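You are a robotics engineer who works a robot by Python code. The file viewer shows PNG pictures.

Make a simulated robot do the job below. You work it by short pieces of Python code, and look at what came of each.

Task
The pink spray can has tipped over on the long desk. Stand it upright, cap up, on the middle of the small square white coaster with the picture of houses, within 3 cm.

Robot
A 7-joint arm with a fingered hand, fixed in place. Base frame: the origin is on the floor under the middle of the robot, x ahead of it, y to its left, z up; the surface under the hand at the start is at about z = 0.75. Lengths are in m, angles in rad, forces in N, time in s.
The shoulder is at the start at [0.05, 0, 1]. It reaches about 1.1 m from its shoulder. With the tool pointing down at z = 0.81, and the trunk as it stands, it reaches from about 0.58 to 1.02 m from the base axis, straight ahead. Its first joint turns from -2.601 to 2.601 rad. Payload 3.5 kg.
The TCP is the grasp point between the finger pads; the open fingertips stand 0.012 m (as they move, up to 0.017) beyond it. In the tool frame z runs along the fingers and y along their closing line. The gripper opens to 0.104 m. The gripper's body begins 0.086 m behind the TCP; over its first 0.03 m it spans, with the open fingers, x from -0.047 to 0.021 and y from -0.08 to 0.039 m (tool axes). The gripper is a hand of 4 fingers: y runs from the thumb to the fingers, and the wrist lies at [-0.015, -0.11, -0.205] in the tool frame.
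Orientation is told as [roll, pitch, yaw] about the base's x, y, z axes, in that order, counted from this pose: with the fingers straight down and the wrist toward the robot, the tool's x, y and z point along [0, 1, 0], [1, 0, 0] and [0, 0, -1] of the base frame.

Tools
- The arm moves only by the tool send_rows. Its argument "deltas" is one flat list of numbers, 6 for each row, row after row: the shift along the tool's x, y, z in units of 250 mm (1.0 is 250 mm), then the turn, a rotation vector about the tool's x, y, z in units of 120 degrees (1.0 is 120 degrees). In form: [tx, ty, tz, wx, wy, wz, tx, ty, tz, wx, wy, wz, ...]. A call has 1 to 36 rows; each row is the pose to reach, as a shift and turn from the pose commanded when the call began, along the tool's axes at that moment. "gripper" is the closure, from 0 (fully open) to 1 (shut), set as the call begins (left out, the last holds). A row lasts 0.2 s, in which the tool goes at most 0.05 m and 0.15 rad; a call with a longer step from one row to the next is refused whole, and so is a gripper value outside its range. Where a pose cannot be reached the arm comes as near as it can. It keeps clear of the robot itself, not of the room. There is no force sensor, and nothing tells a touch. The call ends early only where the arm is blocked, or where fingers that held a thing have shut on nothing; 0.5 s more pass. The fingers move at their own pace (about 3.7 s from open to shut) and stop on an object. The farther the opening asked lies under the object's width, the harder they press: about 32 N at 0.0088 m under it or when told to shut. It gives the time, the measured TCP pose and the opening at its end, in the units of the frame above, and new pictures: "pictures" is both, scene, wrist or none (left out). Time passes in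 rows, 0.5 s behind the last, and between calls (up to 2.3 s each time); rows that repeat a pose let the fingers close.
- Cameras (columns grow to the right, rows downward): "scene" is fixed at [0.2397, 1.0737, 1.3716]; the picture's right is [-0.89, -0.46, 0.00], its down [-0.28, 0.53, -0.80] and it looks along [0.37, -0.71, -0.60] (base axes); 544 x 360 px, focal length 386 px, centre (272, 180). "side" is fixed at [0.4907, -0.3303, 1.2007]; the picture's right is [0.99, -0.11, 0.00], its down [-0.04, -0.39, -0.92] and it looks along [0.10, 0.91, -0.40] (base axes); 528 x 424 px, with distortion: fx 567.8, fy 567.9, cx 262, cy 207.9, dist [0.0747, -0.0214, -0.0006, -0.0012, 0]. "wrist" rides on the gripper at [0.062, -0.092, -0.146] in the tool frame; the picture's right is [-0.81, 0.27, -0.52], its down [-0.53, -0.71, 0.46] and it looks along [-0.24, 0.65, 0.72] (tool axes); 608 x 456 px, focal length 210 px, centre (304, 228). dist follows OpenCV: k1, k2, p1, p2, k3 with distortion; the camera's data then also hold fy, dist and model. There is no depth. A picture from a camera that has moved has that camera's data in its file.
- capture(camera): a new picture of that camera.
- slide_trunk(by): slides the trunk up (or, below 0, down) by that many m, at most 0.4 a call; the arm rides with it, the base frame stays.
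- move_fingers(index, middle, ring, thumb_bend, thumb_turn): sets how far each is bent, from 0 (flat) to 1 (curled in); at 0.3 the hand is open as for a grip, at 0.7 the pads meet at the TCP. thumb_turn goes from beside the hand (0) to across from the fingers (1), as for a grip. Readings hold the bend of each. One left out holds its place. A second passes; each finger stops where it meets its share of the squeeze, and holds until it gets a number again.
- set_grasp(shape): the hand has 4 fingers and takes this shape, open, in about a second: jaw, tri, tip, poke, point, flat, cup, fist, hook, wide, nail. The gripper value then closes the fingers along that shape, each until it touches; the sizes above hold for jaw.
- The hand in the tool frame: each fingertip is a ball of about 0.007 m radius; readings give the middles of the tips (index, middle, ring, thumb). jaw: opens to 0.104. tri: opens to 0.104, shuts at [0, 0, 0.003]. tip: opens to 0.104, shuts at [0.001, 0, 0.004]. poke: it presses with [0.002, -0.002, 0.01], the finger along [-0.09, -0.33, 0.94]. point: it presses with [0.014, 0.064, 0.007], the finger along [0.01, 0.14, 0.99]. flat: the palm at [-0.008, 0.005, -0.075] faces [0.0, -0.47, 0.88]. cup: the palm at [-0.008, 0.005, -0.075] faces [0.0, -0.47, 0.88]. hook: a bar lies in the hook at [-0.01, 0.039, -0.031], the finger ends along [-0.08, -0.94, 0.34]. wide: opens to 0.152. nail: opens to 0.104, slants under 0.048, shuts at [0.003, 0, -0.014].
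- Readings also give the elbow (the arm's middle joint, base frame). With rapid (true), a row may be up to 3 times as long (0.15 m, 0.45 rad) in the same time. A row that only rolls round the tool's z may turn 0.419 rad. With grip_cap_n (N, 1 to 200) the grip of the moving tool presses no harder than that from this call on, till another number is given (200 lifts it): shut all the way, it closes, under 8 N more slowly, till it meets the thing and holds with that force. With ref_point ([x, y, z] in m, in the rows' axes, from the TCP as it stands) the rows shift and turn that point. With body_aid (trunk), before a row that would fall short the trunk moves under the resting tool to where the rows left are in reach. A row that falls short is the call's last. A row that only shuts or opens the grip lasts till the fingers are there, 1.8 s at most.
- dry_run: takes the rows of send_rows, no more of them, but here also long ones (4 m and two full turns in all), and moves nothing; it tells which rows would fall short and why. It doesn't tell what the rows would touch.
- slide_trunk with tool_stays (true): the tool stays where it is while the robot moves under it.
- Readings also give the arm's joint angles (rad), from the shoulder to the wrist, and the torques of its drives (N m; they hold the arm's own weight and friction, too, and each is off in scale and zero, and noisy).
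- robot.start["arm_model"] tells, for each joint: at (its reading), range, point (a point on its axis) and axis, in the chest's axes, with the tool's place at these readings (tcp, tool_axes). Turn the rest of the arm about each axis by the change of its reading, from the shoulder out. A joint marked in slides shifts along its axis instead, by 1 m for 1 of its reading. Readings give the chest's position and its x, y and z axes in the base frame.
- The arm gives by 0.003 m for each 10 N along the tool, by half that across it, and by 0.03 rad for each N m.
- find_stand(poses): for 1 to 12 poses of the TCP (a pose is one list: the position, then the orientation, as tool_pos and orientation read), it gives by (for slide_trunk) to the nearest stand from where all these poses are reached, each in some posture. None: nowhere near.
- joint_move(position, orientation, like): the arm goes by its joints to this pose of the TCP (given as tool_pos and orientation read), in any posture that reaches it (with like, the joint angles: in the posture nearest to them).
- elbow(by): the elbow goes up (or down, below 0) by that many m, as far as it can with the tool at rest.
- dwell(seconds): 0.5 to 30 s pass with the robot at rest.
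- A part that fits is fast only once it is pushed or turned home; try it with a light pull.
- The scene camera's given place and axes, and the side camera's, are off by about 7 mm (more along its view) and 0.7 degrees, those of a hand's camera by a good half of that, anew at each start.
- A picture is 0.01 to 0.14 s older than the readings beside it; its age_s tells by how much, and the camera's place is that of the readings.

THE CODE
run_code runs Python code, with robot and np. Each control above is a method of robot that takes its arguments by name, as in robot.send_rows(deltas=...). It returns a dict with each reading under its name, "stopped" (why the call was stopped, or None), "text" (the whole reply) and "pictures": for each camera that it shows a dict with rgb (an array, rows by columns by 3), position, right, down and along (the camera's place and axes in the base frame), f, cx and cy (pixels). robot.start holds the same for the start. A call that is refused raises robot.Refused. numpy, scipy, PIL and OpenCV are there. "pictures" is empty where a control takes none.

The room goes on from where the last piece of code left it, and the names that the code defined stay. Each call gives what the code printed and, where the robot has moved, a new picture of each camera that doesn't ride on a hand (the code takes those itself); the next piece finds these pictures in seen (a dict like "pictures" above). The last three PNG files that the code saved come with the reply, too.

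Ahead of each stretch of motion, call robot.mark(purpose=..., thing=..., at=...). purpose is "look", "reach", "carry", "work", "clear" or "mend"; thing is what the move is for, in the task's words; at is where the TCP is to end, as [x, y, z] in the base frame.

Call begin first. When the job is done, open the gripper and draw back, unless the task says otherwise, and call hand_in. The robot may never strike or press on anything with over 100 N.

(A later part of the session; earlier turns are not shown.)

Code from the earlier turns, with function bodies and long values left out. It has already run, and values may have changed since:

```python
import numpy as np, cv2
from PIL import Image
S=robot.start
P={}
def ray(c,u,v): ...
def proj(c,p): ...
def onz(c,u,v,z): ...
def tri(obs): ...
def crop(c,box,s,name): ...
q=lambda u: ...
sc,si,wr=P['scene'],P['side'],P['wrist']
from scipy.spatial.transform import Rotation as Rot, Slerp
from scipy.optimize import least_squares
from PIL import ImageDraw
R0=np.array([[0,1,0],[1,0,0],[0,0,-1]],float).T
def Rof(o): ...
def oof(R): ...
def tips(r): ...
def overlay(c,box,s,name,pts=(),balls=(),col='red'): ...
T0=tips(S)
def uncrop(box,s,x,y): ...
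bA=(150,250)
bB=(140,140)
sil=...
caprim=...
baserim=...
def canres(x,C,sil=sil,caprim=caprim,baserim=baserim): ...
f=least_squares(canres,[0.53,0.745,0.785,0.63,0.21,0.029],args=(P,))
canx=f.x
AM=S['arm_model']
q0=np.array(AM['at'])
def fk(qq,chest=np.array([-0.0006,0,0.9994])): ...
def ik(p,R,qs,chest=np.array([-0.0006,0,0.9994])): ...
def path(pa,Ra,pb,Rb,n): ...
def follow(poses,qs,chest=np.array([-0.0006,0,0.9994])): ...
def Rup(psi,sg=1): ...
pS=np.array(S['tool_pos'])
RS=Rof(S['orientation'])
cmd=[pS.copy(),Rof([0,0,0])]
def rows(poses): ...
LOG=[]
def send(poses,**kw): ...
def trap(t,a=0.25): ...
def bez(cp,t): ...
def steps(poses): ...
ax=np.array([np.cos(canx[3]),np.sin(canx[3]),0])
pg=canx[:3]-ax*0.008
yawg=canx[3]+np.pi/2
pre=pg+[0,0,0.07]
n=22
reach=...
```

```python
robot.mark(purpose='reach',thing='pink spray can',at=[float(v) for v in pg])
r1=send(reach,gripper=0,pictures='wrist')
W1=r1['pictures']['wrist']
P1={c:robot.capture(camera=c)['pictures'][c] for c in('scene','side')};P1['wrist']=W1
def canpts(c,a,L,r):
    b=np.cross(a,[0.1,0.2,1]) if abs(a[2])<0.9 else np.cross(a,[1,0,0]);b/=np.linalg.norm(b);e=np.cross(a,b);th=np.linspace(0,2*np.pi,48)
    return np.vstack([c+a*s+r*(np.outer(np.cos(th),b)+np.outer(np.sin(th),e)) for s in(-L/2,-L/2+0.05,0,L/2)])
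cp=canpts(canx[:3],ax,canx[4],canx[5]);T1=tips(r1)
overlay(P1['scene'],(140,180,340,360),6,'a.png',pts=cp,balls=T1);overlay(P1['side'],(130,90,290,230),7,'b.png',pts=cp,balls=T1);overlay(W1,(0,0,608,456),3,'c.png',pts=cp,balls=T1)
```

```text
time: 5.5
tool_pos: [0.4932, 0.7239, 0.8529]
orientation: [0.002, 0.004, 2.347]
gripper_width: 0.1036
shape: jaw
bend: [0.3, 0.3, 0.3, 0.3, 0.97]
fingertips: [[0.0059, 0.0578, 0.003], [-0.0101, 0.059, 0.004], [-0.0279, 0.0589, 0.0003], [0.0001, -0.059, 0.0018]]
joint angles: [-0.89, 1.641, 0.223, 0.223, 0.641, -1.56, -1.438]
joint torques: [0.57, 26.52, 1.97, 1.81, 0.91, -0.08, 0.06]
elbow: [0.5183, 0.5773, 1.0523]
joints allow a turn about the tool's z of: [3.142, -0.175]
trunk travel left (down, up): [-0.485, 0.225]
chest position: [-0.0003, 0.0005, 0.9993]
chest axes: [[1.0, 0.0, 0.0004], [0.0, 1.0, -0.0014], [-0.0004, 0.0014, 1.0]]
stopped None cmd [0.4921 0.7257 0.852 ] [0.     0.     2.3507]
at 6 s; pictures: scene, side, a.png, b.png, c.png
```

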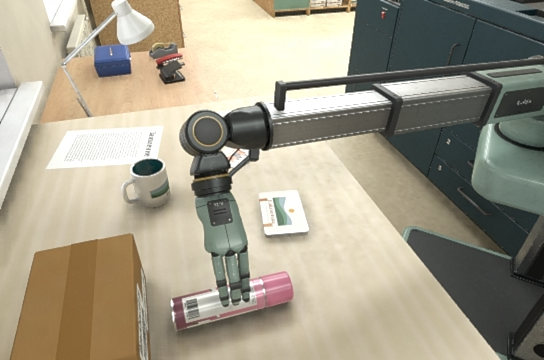

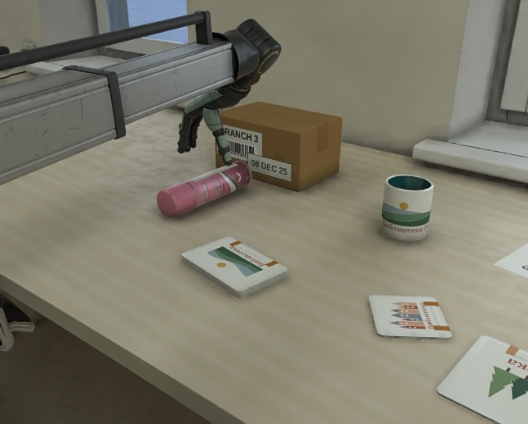

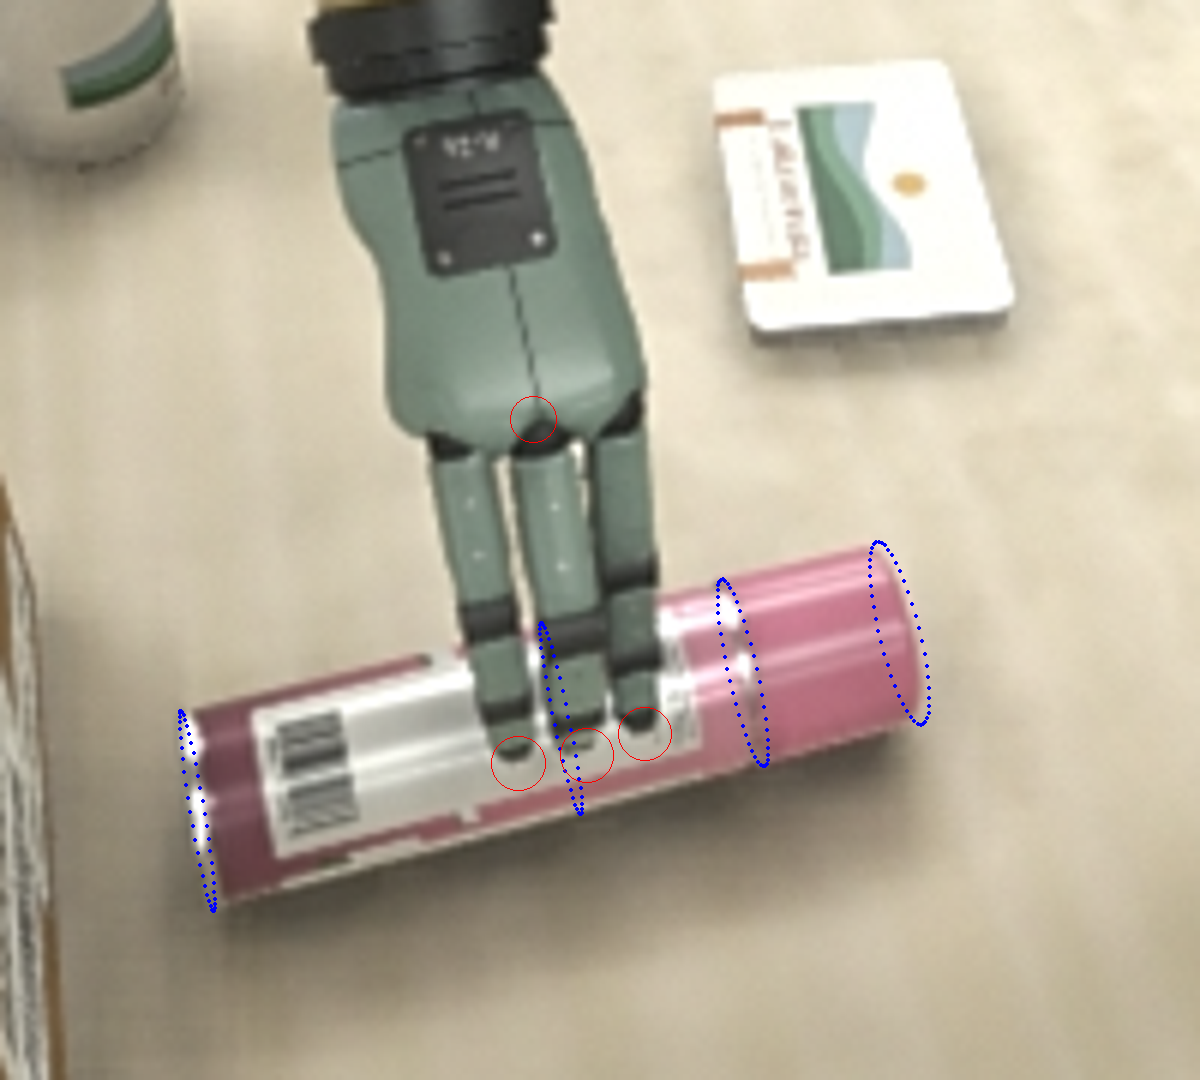

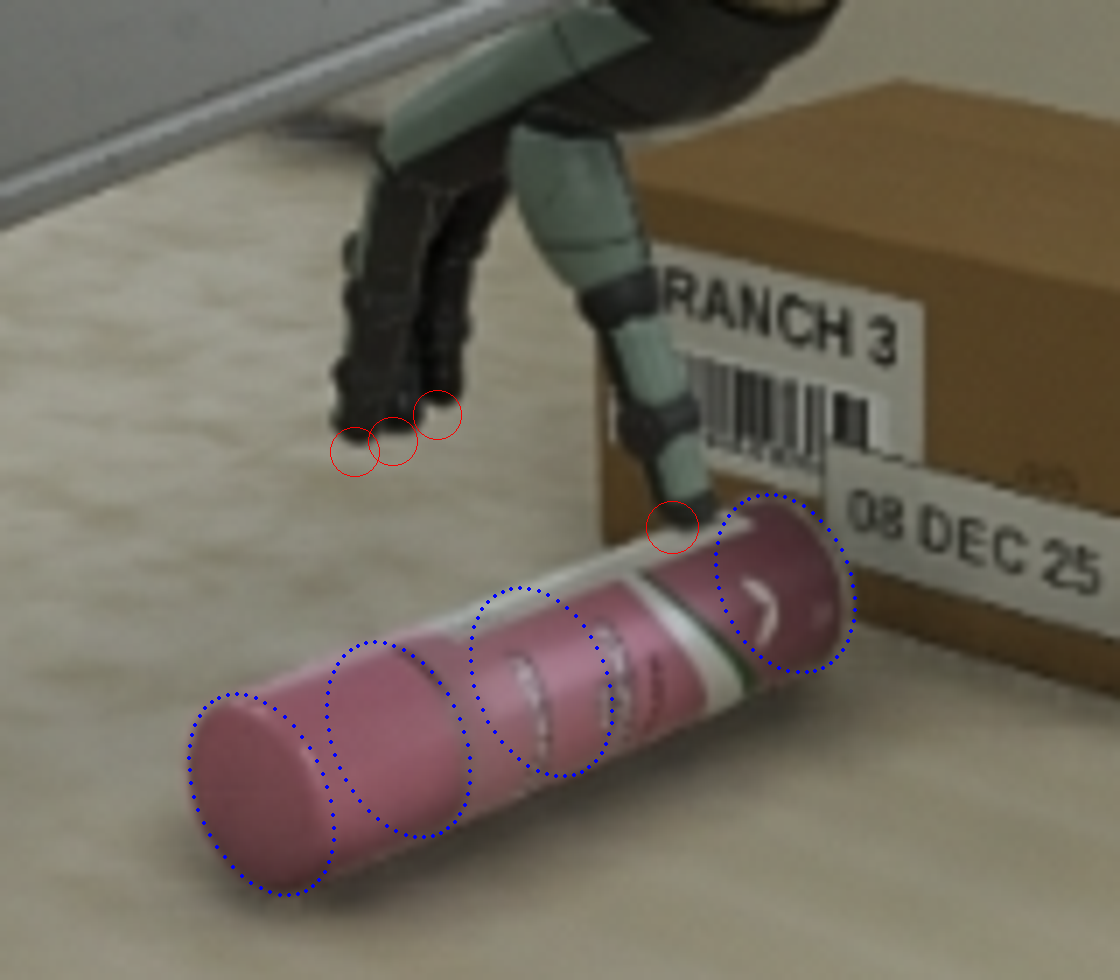

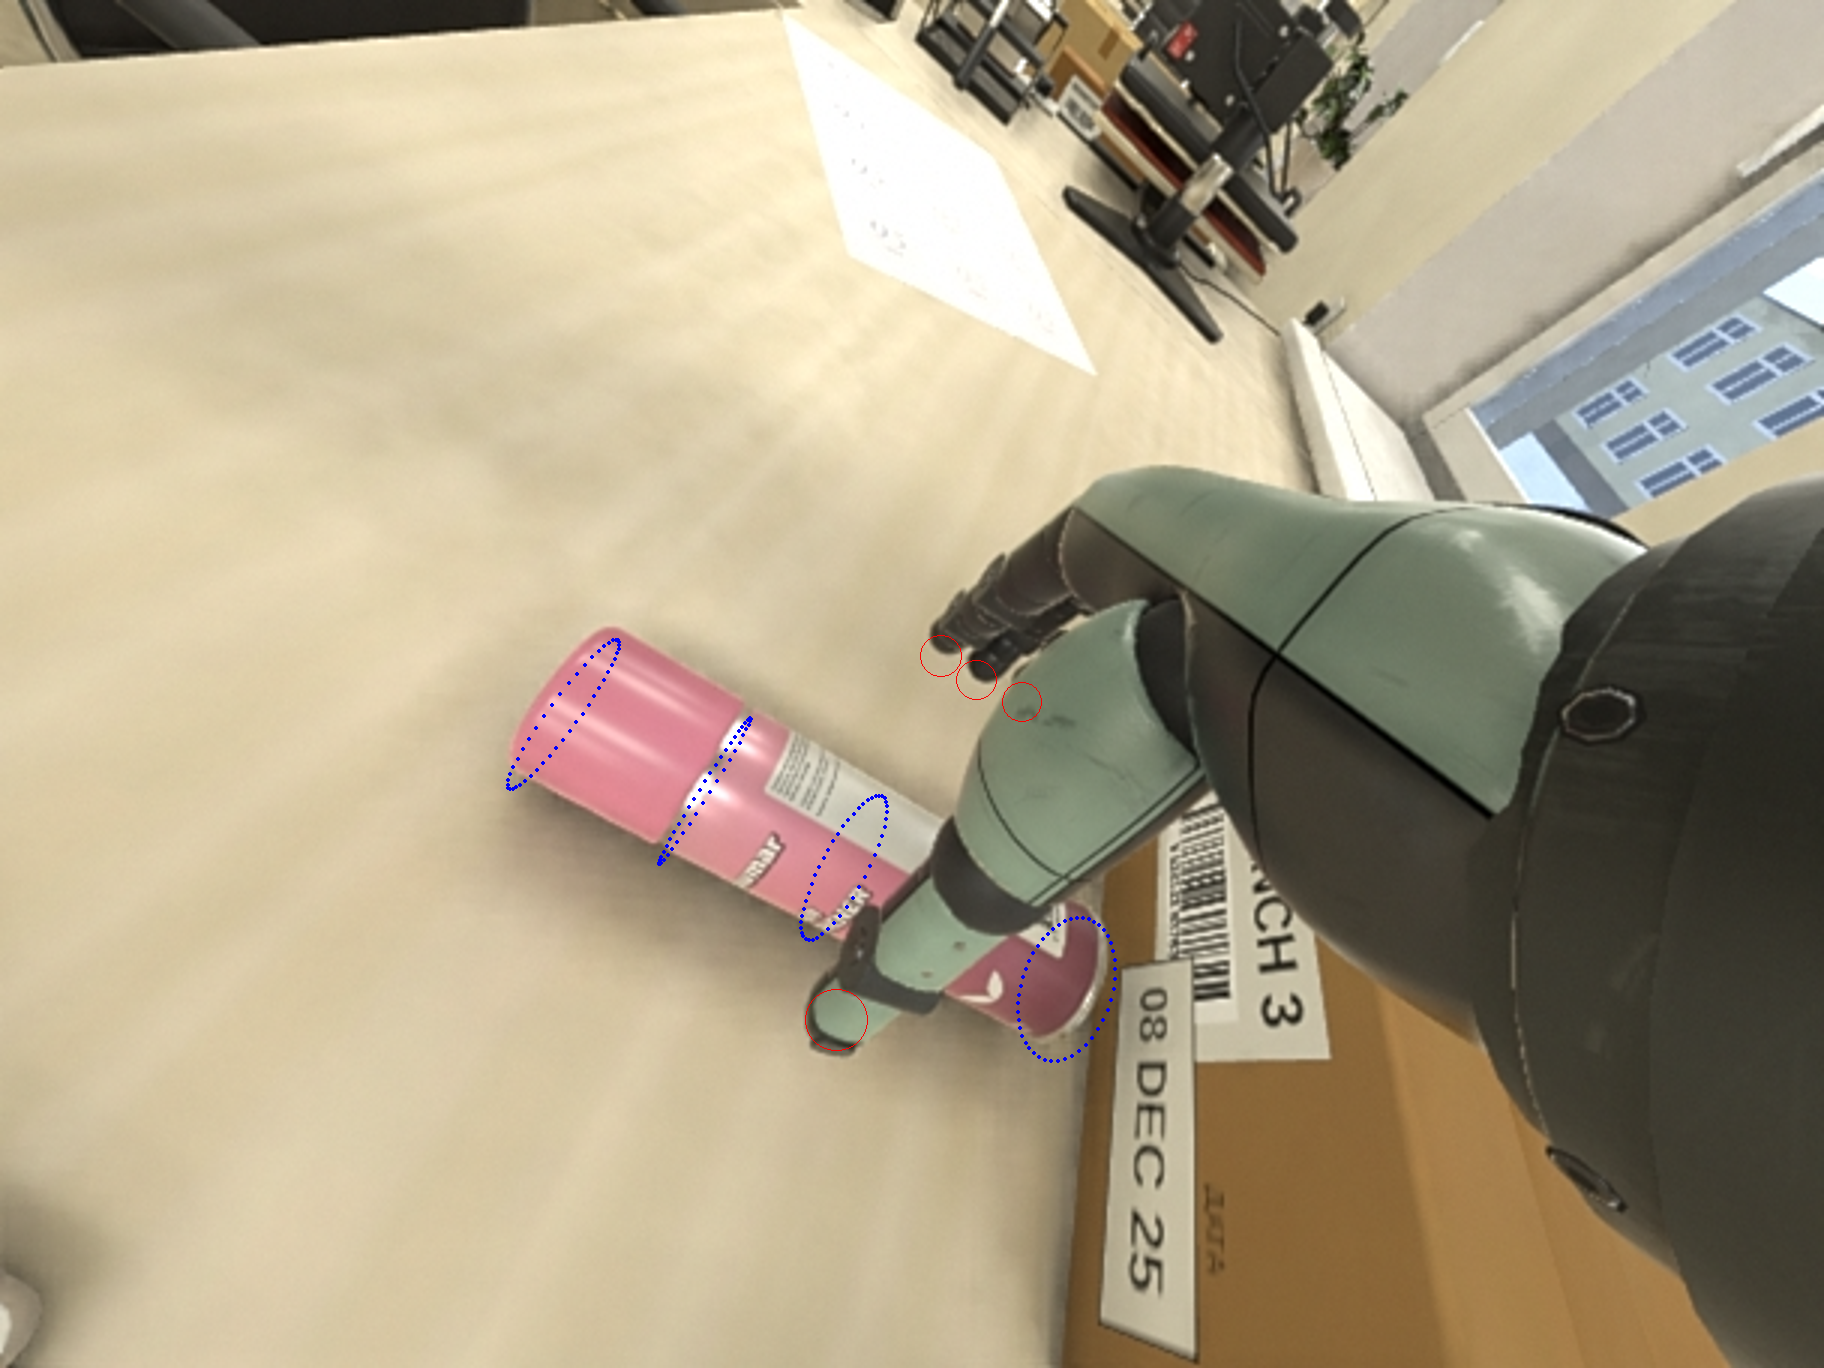

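```python
def adj(c,x,Rt=None):
    c=dict(c);dt=x[:3];w=x[3:]
    if Rt is not None: dt=Rt@dt;w=Rt@w
    Rr=Rot.from_rotvec(w).as_matrix()
    c['position']=np.array(c['position'])+dt
    for k in('right','down','along'): c[k]=Rr@np.array(c[k])
    return c
Q3=lambda u,v:(q(u),q(v))
feat={'cA':[('scene',Q3(714,507)),('side',Q3(1107,888)),('w0',uncrop((250,170),6,148,202))],
'cB':[('scene',Q3(641,473)),('side',Q3(1303,892)),('w0',uncrop((250,170),6,247,91))],
'cC':[('scene',Q3(702,433)),('side',Q3(1355,1009))],
'cD':[('scene',Q3(774,464)),('side',Q3(1138,1004)),('w0',uncrop((250,170),6,319,344))],
'sun':[('scene',uncrop((140,180),6,909,184)),('side',Q3(664,794)),('w0',Q3(549,743))],
'p1':[('scene',uncrop((140,180),6,797,106)),('side',Q3(790,809)),('w0',Q3(645,685))],
'p2':[('scene',uncrop((140,180),6,830,275)),('side',Q3(669,738)),('w0',Q3(446,678))],
'mug':[('scene',Q3(445,501)),('side',Q3(1229,547)),('w0',Q3(708,292))],
'boxb':[('side',Q3(897,575)),('w0',Q3(263,277))],
'lab1':[('side',Q3(873,545)),('w0',Q3(211,244)),('w1',Q3(1100,1324))],
'lab2':[('side',Q3(874,493)),('w0',Q3(190,177)),('w1',Q3(1197,1360))],
'lab3':[('side',Q3(745,462)),('w1',Q3(1193,960))],
'pap1':[('side',Q3(181,404)),('w1',Q3(1096,375))],
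'pap2':[('side',Q3(12,515)),('w1',Q3(850,254))],
'pq1':[('scene',Q3(139,506)),('w0',Q3(794,249))],
'pq2':[('scene',Q3(490,378)),('w0',Q3(996,474))],
'pq3':[('side',Q3(1482,793)),('w0',Q3(840,431))],
}
ontable=['boxb','pap1','pap2','pq1','pq2','pq3']
reads={'0':S,'1':r1}
tipobs=[('0',0,'scene',uncrop((300,55),12,180,545)),('0',3,'scene',uncrop((300,55),12,815,668)),('0',3,'side',uncrop((105,90),8,168,432)),('0',2,'side',uncrop((105,90),8,990,452)),
('0',0,'w0',uncrop((250,170),6,400,250)),('0',1,'w0',uncrop((250,170),6,476,306)),('0',3,'w0',uncrop((250,170),6,172,1018)),
('1',2,'scene',uncrop((140,180),6,513,738)),('1',1,'scene',uncrop((140,180),6,580,730)),('1',0,'scene',uncrop((140,180),6,636,709)),
('1',0,'side',uncrop((130,90),7,357,418)),('1',1,'side',uncrop((130,90),7,396,410)),('1',2,'side',uncrop((130,90),7,440,383)),('1',3,'side',uncrop((130,90),7,686,502))]
sil2=sil+[('w1',Q3(*p)) for p in[(780,723),(860,771),(935,817),(680,855),(760,898),(830,936),(990,1022)]]
cap2=caprim+[('w1',Q3(*p)) for p in[(550,678),(525,716),(580,645)]]
base2=baserim+[('w1',Q3(*p)) for p in[(1112,955),(1103,995),(1075,1030)]]
wr_views={'w0':(wr,S),'w1':(W1,r1)}
def cams(x):
    C={'scene':adj(sc,x[0:6]),'side':adj(si,x[6:12])}
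    for k,(c,r) in wr_views.items(): C[k]=adj(c,x[12:18],Rof(r['orientation']))
    return C
def BA():
    names=list(feat);C0=cams(np.zeros(18))
    x0=np.r_[np.zeros(18),canx,0.755,np.zeros(12),np.concatenate([tri([(C0[k],*uv) for k,uv in feat[n]])[0] for n in names])]
    def res(x):
        C=cams(x);o=[]
        o+=list(x[:12]/np.tile([.006]*3+[.009]*3,2));o+=list(x[12:18]/np.array([.003]*3+[.006]*3))
        off=x[25:37].reshape(4,3);o+=list(off.ravel()/0.0015);X=x[37:].reshape(-1,3)
        for n,p in zip(names,X):
            for k,uv in feat[n]: o+=list((proj(C[k],p)[0]-uv)/0.6)
            if n in ontable: o.append((p[2]-x[24])/0.0007)
        for rk,i,k,uv in tipobs:
            r=reads[rk];p=tips(r)[i]+Rof(r['orientation'])@off[i];o+=list((proj(C[k],p)[0]-uv)/0.9)
        o+=list(canres(x[18:24],C,sil2,cap2,base2)/0.001);o.append((x[20]-x[23]-x[24])/0.001)
        return np.array(o)
    f=least_squares(res,x0,loss='soft_l1',x_scale=0.01);x=f.x;sd=np.sqrt(np.diag(np.linalg.inv(f.jac.T@f.jac)))
    print('cams',x[:18].reshape(3,6));print('can',x[18:24],sd[18:24],'table',x[24],sd[24]);print('off',x[25:37].reshape(4,3));print('rms',np.sqrt(np.mean(f.fun**2)),abs(f.fun).max())
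    X=dict(zip(names,x[37:].reshape(-1,3)));print(X);return x,X
xb,X=BA()
```

```text
cams [[-0.0008  0.003   0.0037  0.0064  0.0093 -0.002 ]
 [-0.0073  0.0109 -0.0026 -0.0083 -0.007  -0.0027]
 [-0.0031 -0.0011  0.009   0.0051 -0.0037 -0.0063]]
can [0.4953 0.7329 0.7797 0.7815 0.214  0.0278] [0.0008 0.0009 0.0012 0.0072 0.0013 0.0003] table 0.7518744624766034 0.001554304056625075
off [[ 0.0001  0.0009 -0.0006]
 [-0.0003  0.0006 -0.0003]
 [ 0.0004  0.     -0.0003]
 [ 0.     -0.0014  0.0005]]
rms 0.5183935397455253 2.9861148133448037
{'cA': array([0.7179, 0.3554, 0.7542]), 'cB': array([0.8085, 0.3419, 0.7551]), 'cC': array([0.7954, 0.253 , 0.7545]), 'cD': array([0.7051, 0.2657, 0.7538]), 'sun': array([0.511 , 0.4499, 0.7636]), 'p1': array([0.5731, 0.4285, 0.7633]), 'p2': array([0.5158, 0.5109, 0.7639]), 'mug': array([0.8382, 0.5556, 0.8468]), 'boxb': array([0.6878, 0.7603, 0.7521]), 'lab1': array([0.6704, 0.7687, 0.7725]), 'lab2': array([0.6704, 0.7693, 0.8102]), 'lab3': array([0.5895, 0.8571, 0.8057]), 'pap1': array([0.1164, 1.2223, 0.7518]), 'pap2': array([0.0546, 0.9374, 0.7518]), 'pq1': array([1.1832, 0.5999, 0.7519]), 'pq2': array([1.061 , 0.261 , 0.7519]), 'pq3': array([0.9419, 0.4308, 0.7517])}
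at 6 s; pictures: none, as the robot has not moved
```

```python
CC=cams(xb);can=xb[18:24].copy();ax=np.array([np.cos(can[3]),np.sin(can[3]),0])
pg=can[:3]-ax*0.006;pg[2]=0.778;Rg=Rof([0,0,can[3]+np.pi/2])
def line(pb,Rb,n,a=0.3):
    pa,Ra=cmd;s=Slerp([0,1],Rot.from_matrix([Ra,Rb]))
    return [(pa+(pb-pa)*trap(t,a),s(min(1,trap(t,a))).as_matrix()) for t in np.linspace(0,1,n+1)[1:]]
robot.mark(purpose='reach',thing='pink spray can',at=[float(v) for v in pg])
r2=send(line(pg,Rg,5))
if r2['stopped'] is None:
    r3=send([(pg,Rg)],gripper=1,pictures='wrist')
def look():
    o={}
    for c in('scene','side','wrist'):
        r=robot.capture(camera=c);o[c]=r['pictures'][c]
    return {'scene':adj(o['scene'],xb[0:6]),'side':adj(o['side'],xb[6:12]),'wrist':adj(o['wrist'],xb[12:18],Rof(LOG[-1]['orientation']))},r
V3,rr=look();print(rr['text'])
cp=canpts(can[:3],ax,can[4],can[5]);T=tips(LOG[-1])
overlay(V3['scene'],(140,180,340,360),6,'a.png',pts=cp,balls=T);overlay(V3['side'],(130,90,290,230),7,'b.png',pts=cp,balls=T);overlay(V3['wrist'],(100,100,450,400),4,'c.png',pts=cp,balls=T)
```

```text
time: 7.0
tool_pos: [0.4927, 0.727, 0.7787]
orientation: [0.002, 0.002, 2.349]
gripper_width: 0.1036
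shape: jaw
bend: [0.3, 0.3, 0.3, 0.3, 0.97]
fingertips: [[0.0059, 0.0578, 0.003], [-0.0101, 0.059, 0.004], [-0.0279, 0.0589, 0.0003], [0.0001, -0.059, 0.0018]]
joint angles: [-0.892, 1.553, 0.223, 0.223, 0.642, -1.491, -1.487]
joint torques: [0.05, 25.56, -1.27, -1.17, 0.9, 0.07, 0.05]
elbow: [0.5166, 0.5822, 0.9882]
joints allow a turn about the tool's z of: [3.142, -0.175]
trunk travel left (down, up): [-0.485, 0.225]
chest position: [-0.0003, 0.0005, 0.9994]
chest axes: [[1.0, 0.0, 0.0004], [0.0, 1.0, -0.0014], [-0.0004, 0.0014, 1.0]]
stopped None cmd [0.491  0.7287 0.778 ] [0.     0.     2.3523]
time: 9.8
tool_pos: [0.4931, 0.727, 0.7783]
orientation: [0.001, 0.004, 2.349]
gripper_width: 0.0429
shape: jaw
bend: [0.53, 0.53, 0.53, 0.55, 1.0]
fingertips: [[0.0059, 0.029, 0.0036], [-0.0106, 0.0303, 0.0034], [-0.0264, 0.0301, 0.0002], [0.0012, -0.0349, 0.0031]]
joint angles: [-0.892, 1.553, 0.223, 0.223, 0.642, -1.489, -1.491]
joint torques: [-0.14, 26.54, -1.84, -1.21, 1.08, -0.13, 0.17]
elbow: [0.5166, 0.5822, 0.9882]
joints allow a turn about the tool's z of: [3.142, -0.175]
trunk travel left (down, up): [-0.485, 0.225]
chest position: [-0.0001, 0.001, 0.999]
chest axes: [[1.0, 0.0, 0.0003], [0.0, 1.0, -0.0015], [-0.0003, 0.0015, 1.0]]
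stopped None cmd [0.491  0.7287 0.778 ] [0.     0.     2.3523]
taken
at 10 s; pictures: scene, side, a.png, b.png, c.png
```

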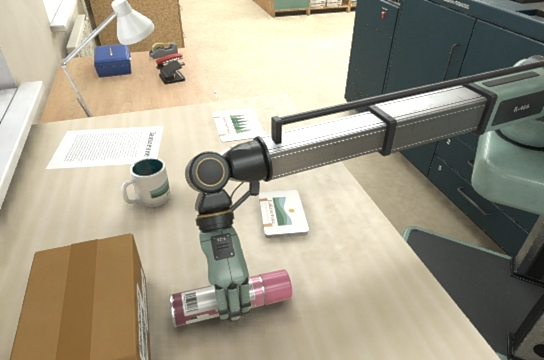

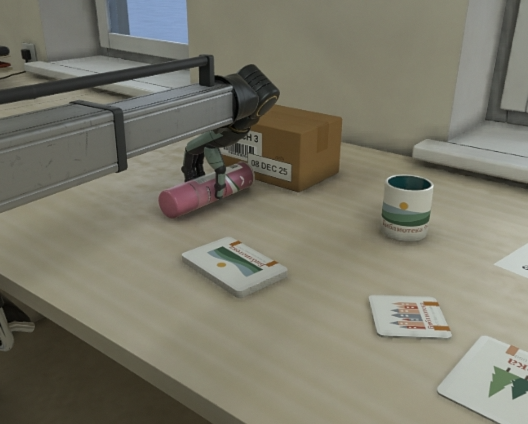

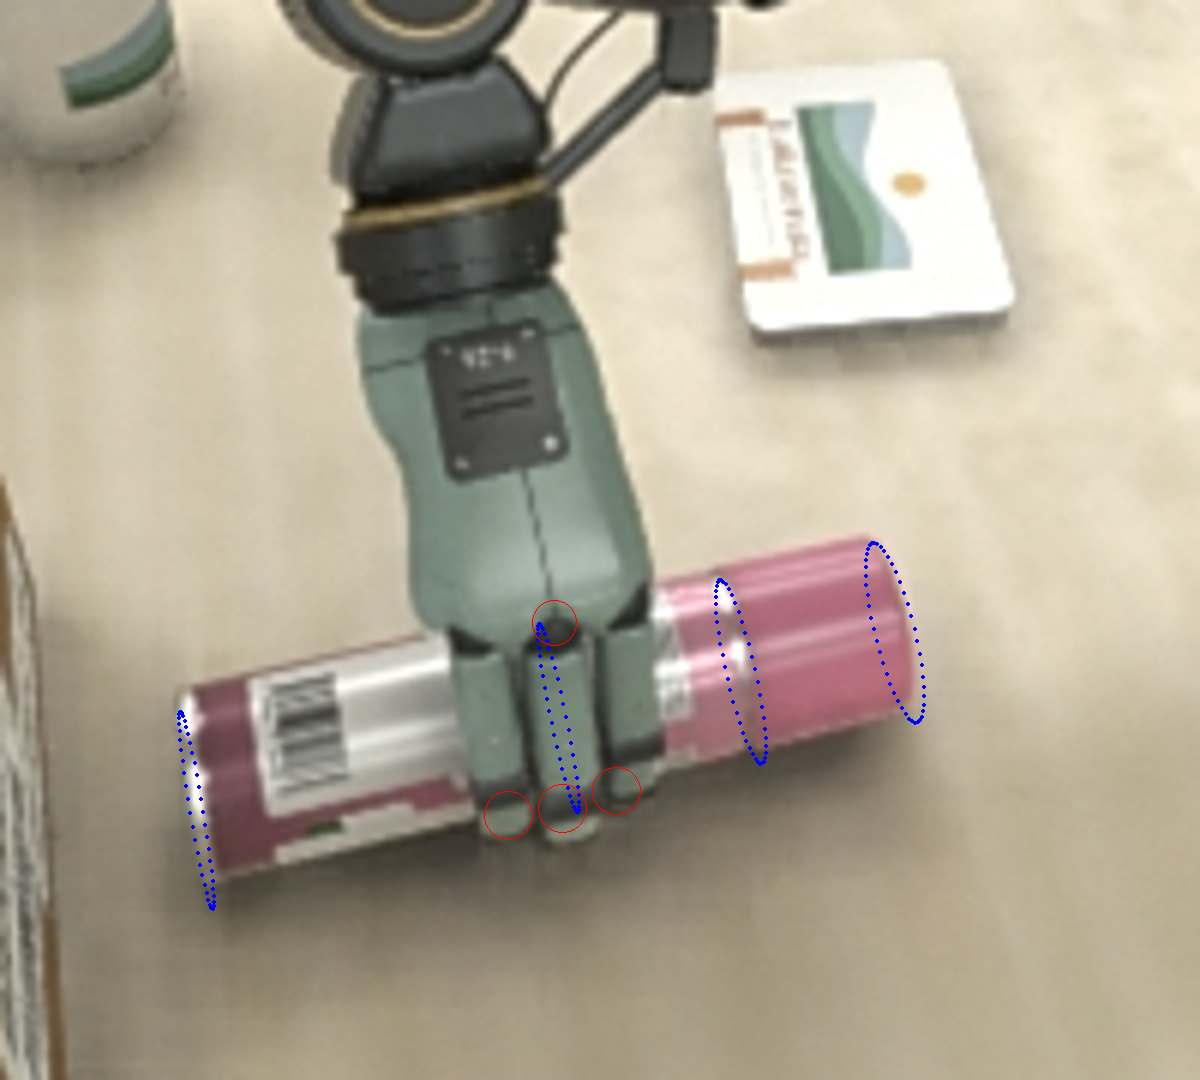

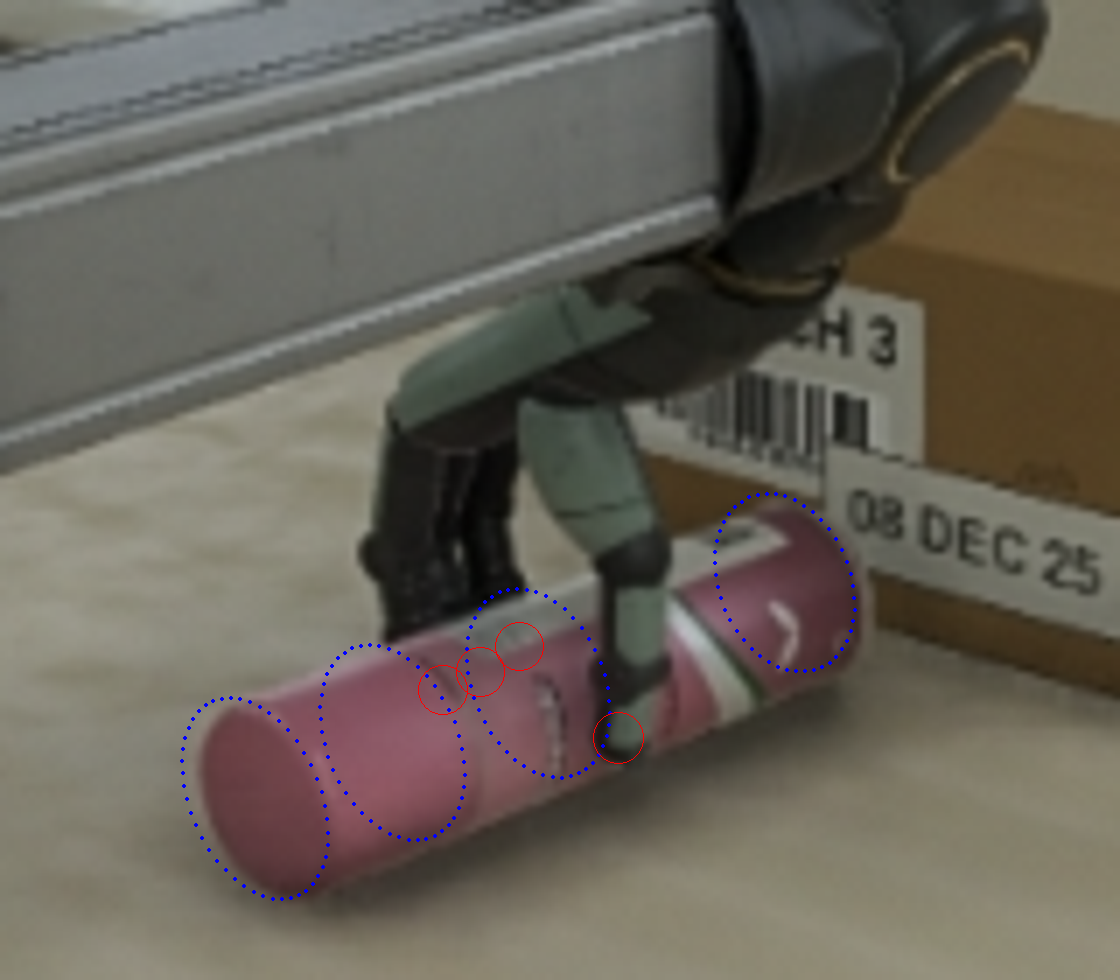

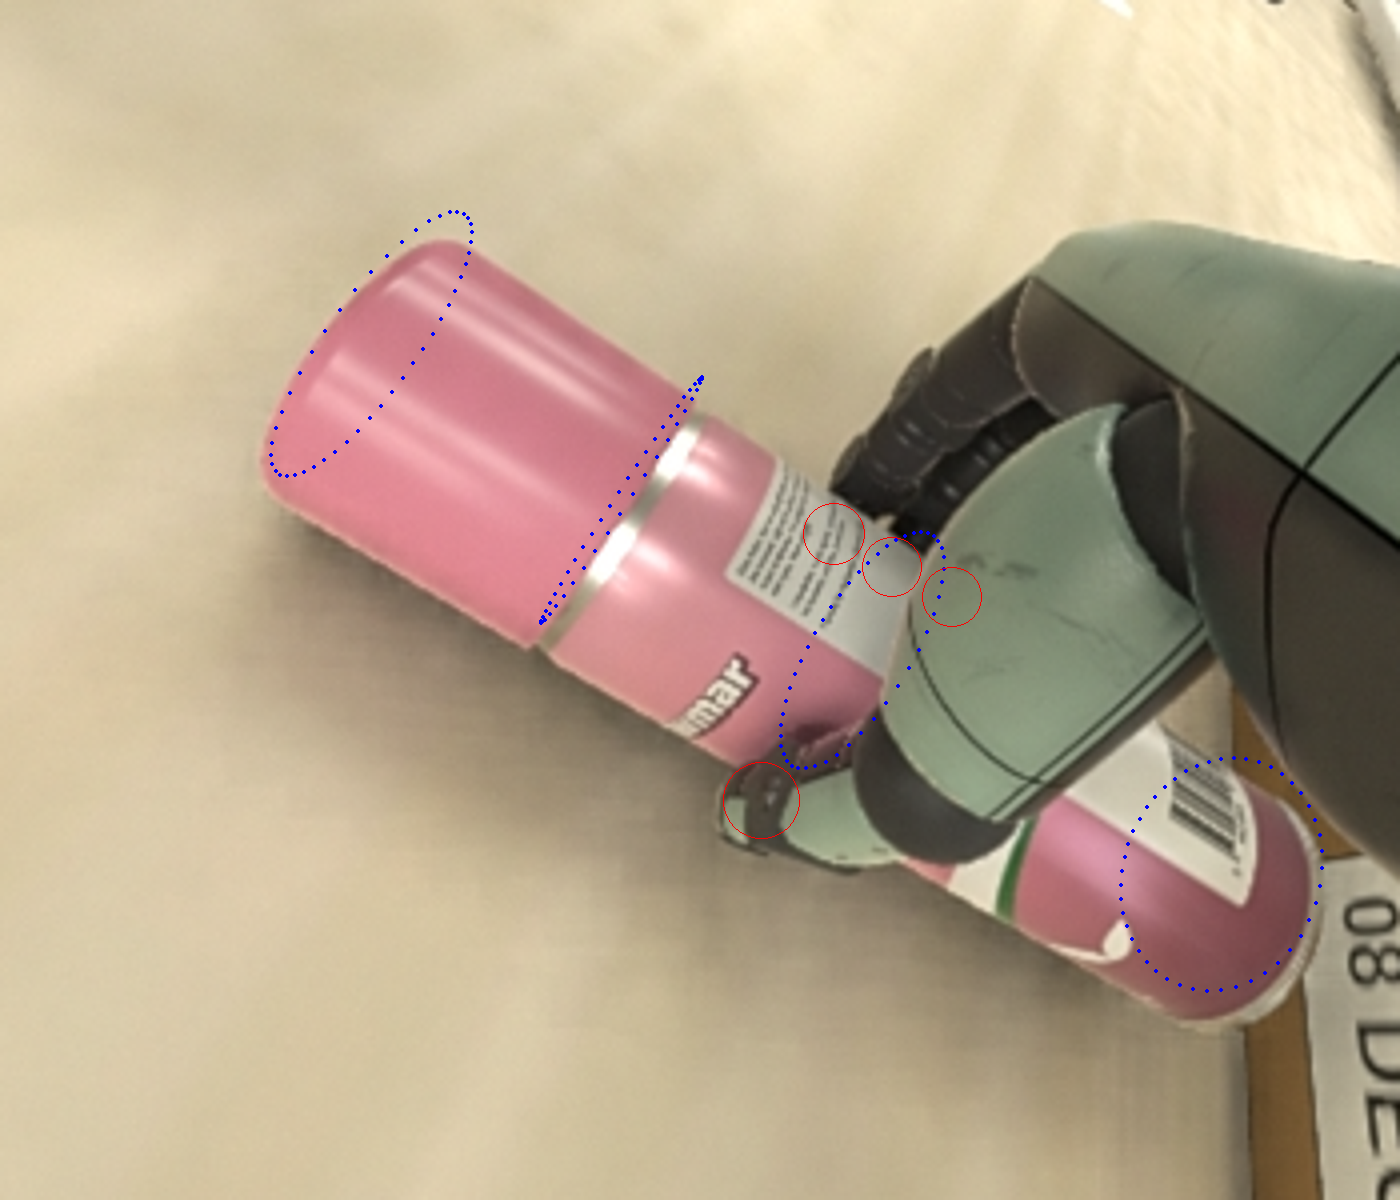

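```python
coaster=np.mean([X[k] for k in('cA','cB','cC','cD')],0);print(coaster)
Rp=Rup(np.radians(105));base_t=np.array([-0.113,-0.004,-0.001])
place=coaster-Rp@base_t;hover=place+[0,0,0.035];print(place)
n=30;sl=Slerp([0,1],Rot.from_matrix([Rg,Rp]))
cpn=[pg,pg+[0,0,0.14],pg+[0.0,-0.05,0.24],hover+[-0.04,0.04,0.10],hover+[0,0,0.07],hover]
carry=[(bez(cpn,trap(t,0.15)),sl(min(1,trap((t-0.12)/0.82,0.2))).as_matrix()) for t in np.linspace(0,1,n+1)[1:]]
print(steps(carry));Qc=follow(carry,np.array(r3['joint angles']))
for (p,R),qq in list(zip(carry,Qc))[::2]:
    b=p+R@base_t;low=b[2]-0.028*np.sqrt(max(0,1-R[2,0]**2))
    print(p,'low %.3f mug %.3f box %.3f'%(low,np.linalg.norm(b[:2]-X['mug'][:2])-0.07,(X['boxb'][:2]-b[:2])@[.72,.69]),qq)
print(robot.dry_run(deltas=rows(carry+[(place,Rp),(place-Rp[:,2]*0.1+[0,0,.04],Rp)]))['text'])
```

```text
[0.7567 0.304  0.7544]
[0.7603 0.306  0.8674]
(np.float64(0.03453223436476544), 0.12278144646632472)
[0.491  0.7287 0.781 ] low 0.754 mug 0.294 box 0.051 [-0.8961  1.5543  0.2238  0.2238  0.6423 -1.489  -1.4888]
[0.4911 0.7278 0.8048] low 0.778 mug 0.293 box 0.051 [-0.8953  1.5823  0.2235  0.2235  0.6411 -1.5119 -1.4726]
[0.4935 0.7205 0.848 ] low 0.820 mug 0.284 box 0.055 [-0.8837  1.6313  0.222   0.222   0.6565 -1.5539 -1.4345]
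[0.5022 0.7008 0.8906] low 0.857 mug 0.256 box 0.063 [-0.8406  1.6708  0.2177  0.2177  0.7351 -1.5873 -1.3522]
[0.5192 0.6682 0.9252] low 0.879 mug 0.209 box 0.077 [-0.7648  1.6889  0.2096  0.2096  0.8733 -1.5959 -1.2258]
[0.5445 0.624  0.9514] low 0.891 mug 0.153 box 0.097 [-0.6694  1.69    0.199   0.199   1.0217 -1.589  -1.0926]
[0.5767 0.5713 0.9692] low 0.894 mug 0.099 box 0.121 [-0.5631  1.6778  0.1883  0.1883  1.1592 -1.5753 -0.9662]
[0.6132 0.5142 0.9793] low 0.891 mug 0.067 box 0.148 [-0.453   1.6537  0.1791  0.1791  1.2825 -1.5533 -0.8426]
[0.6509 0.4574 0.9821] low 0.882 mug 0.073 box 0.175 [-0.348   1.6205  0.1718  0.1718  1.3887 -1.5178 -0.7181]
[0.6865 0.4056 0.9784] low 0.869 mug 0.106 box 0.202 [-0.257   1.5815  0.1655  0.1655  1.476  -1.4616 -0.5913]
[0.717  0.3627 0.969 ] low 0.854 mug 0.143 box 0.225 [-0.187   1.5399  0.1586  0.1586  1.5443 -1.3791 -0.4623]
[0.74   0.3316 0.9547] low 0.838 mug 0.172 box 0.245 [-0.1425  1.4975  0.1495  0.1495  1.5956 -1.2668 -0.3319]
[0.7542 0.3133 0.9357] low 0.820 mug 0.189 box 0.259 [-0.1236  1.4571  0.1403  0.1403  1.6294 -1.151  -0.2247]
[0.7596 0.3068 0.9155] low 0.802 mug 0.194 box 0.264 [-0.121   1.4227  0.1356  0.1356  1.651  -1.0836 -0.1826]
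[0.7603 0.306  0.9039] low 0.791 mug 0.194 box 0.265 [-0.1213  1.4049  0.1354  0.1354  1.6612 -1.073  -0.1895]
every row is in reach
fingertips at the last pose, as now bent (base frame): [[0.815, 0.22, 0.913], [0.816, 0.219, 0.896], [0.817, 0.216, 0.88], [0.753, 0.202, 0.908]]
at 10 s; pictures: scene, side
```

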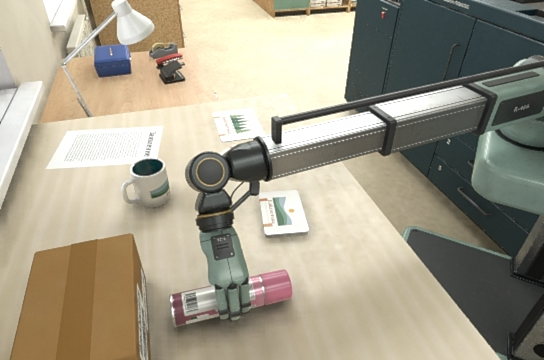

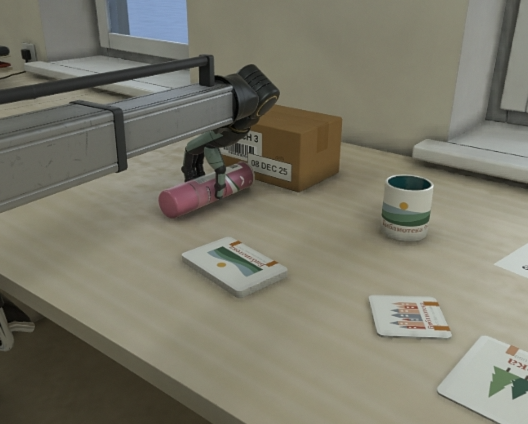

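```python
robot.mark(purpose='carry',thing='pink spray can',at=[float(v) for v in place])
r4=send(carry)
V4,_=look()
Rm=Rof(r4['orientation']);pm=np.array(r4['tool_pos'])
cp=canpts(pm+Rm@(base_t+[0.107,0,0]),-Rm[:,0],can[4],0.027);T=tips(r4)
cp=np.vstack([cp,coaster])
overlay(V4['scene'],(170,20,320,180),7,'a.png',pts=cp,balls=T);overlay(V4['side'],(300,110,528,400),4,'b.png',pts=cp,balls=T);overlay(V4['wrist'],(100,100,450,400),4,'c.png',pts=cp,balls=T)
```

```text
time: 16.3
tool_pos: [0.7614, 0.3052, 0.907]
orientation: [1.561, -0.004, 0.261]
gripper_width: 0.026
shape: jaw
bend: [0.67, 0.71, 0.66, 0.58, 1.0]
fingertips: [[0.0054, 0.014, 0.0009], [-0.0105, 0.009, -0.0006], [-0.0268, 0.0153, -0.0011], [0.0004, -0.0145, -0.0006]]
joint angles: [-0.117, 1.41, 0.136, 0.136, 1.655, -1.073, -0.188]
joint torques: [0.32, 15.17, -5.97, -4.91, -0.53, -0.04, 0.03]
elbow: [0.6093, 0.0674, 0.9087]
joints allow a turn about the tool's z of: [2.094, -1.222]
trunk travel left (down, up): [-0.485, 0.225]
chest position: [-0.0005, 0.0002, 0.9997]
chest axes: [[1.0, 0.0, 0.0007], [0.0, 1.0, -0.0004], [-0.0007, 0.0004, 1.0]]
stopped None cmd [0.7603 0.306  0.9024] [1.5708 0.     0.2618]
at 16 s; pictures: scene, side, a.png, b.png, c.png
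```

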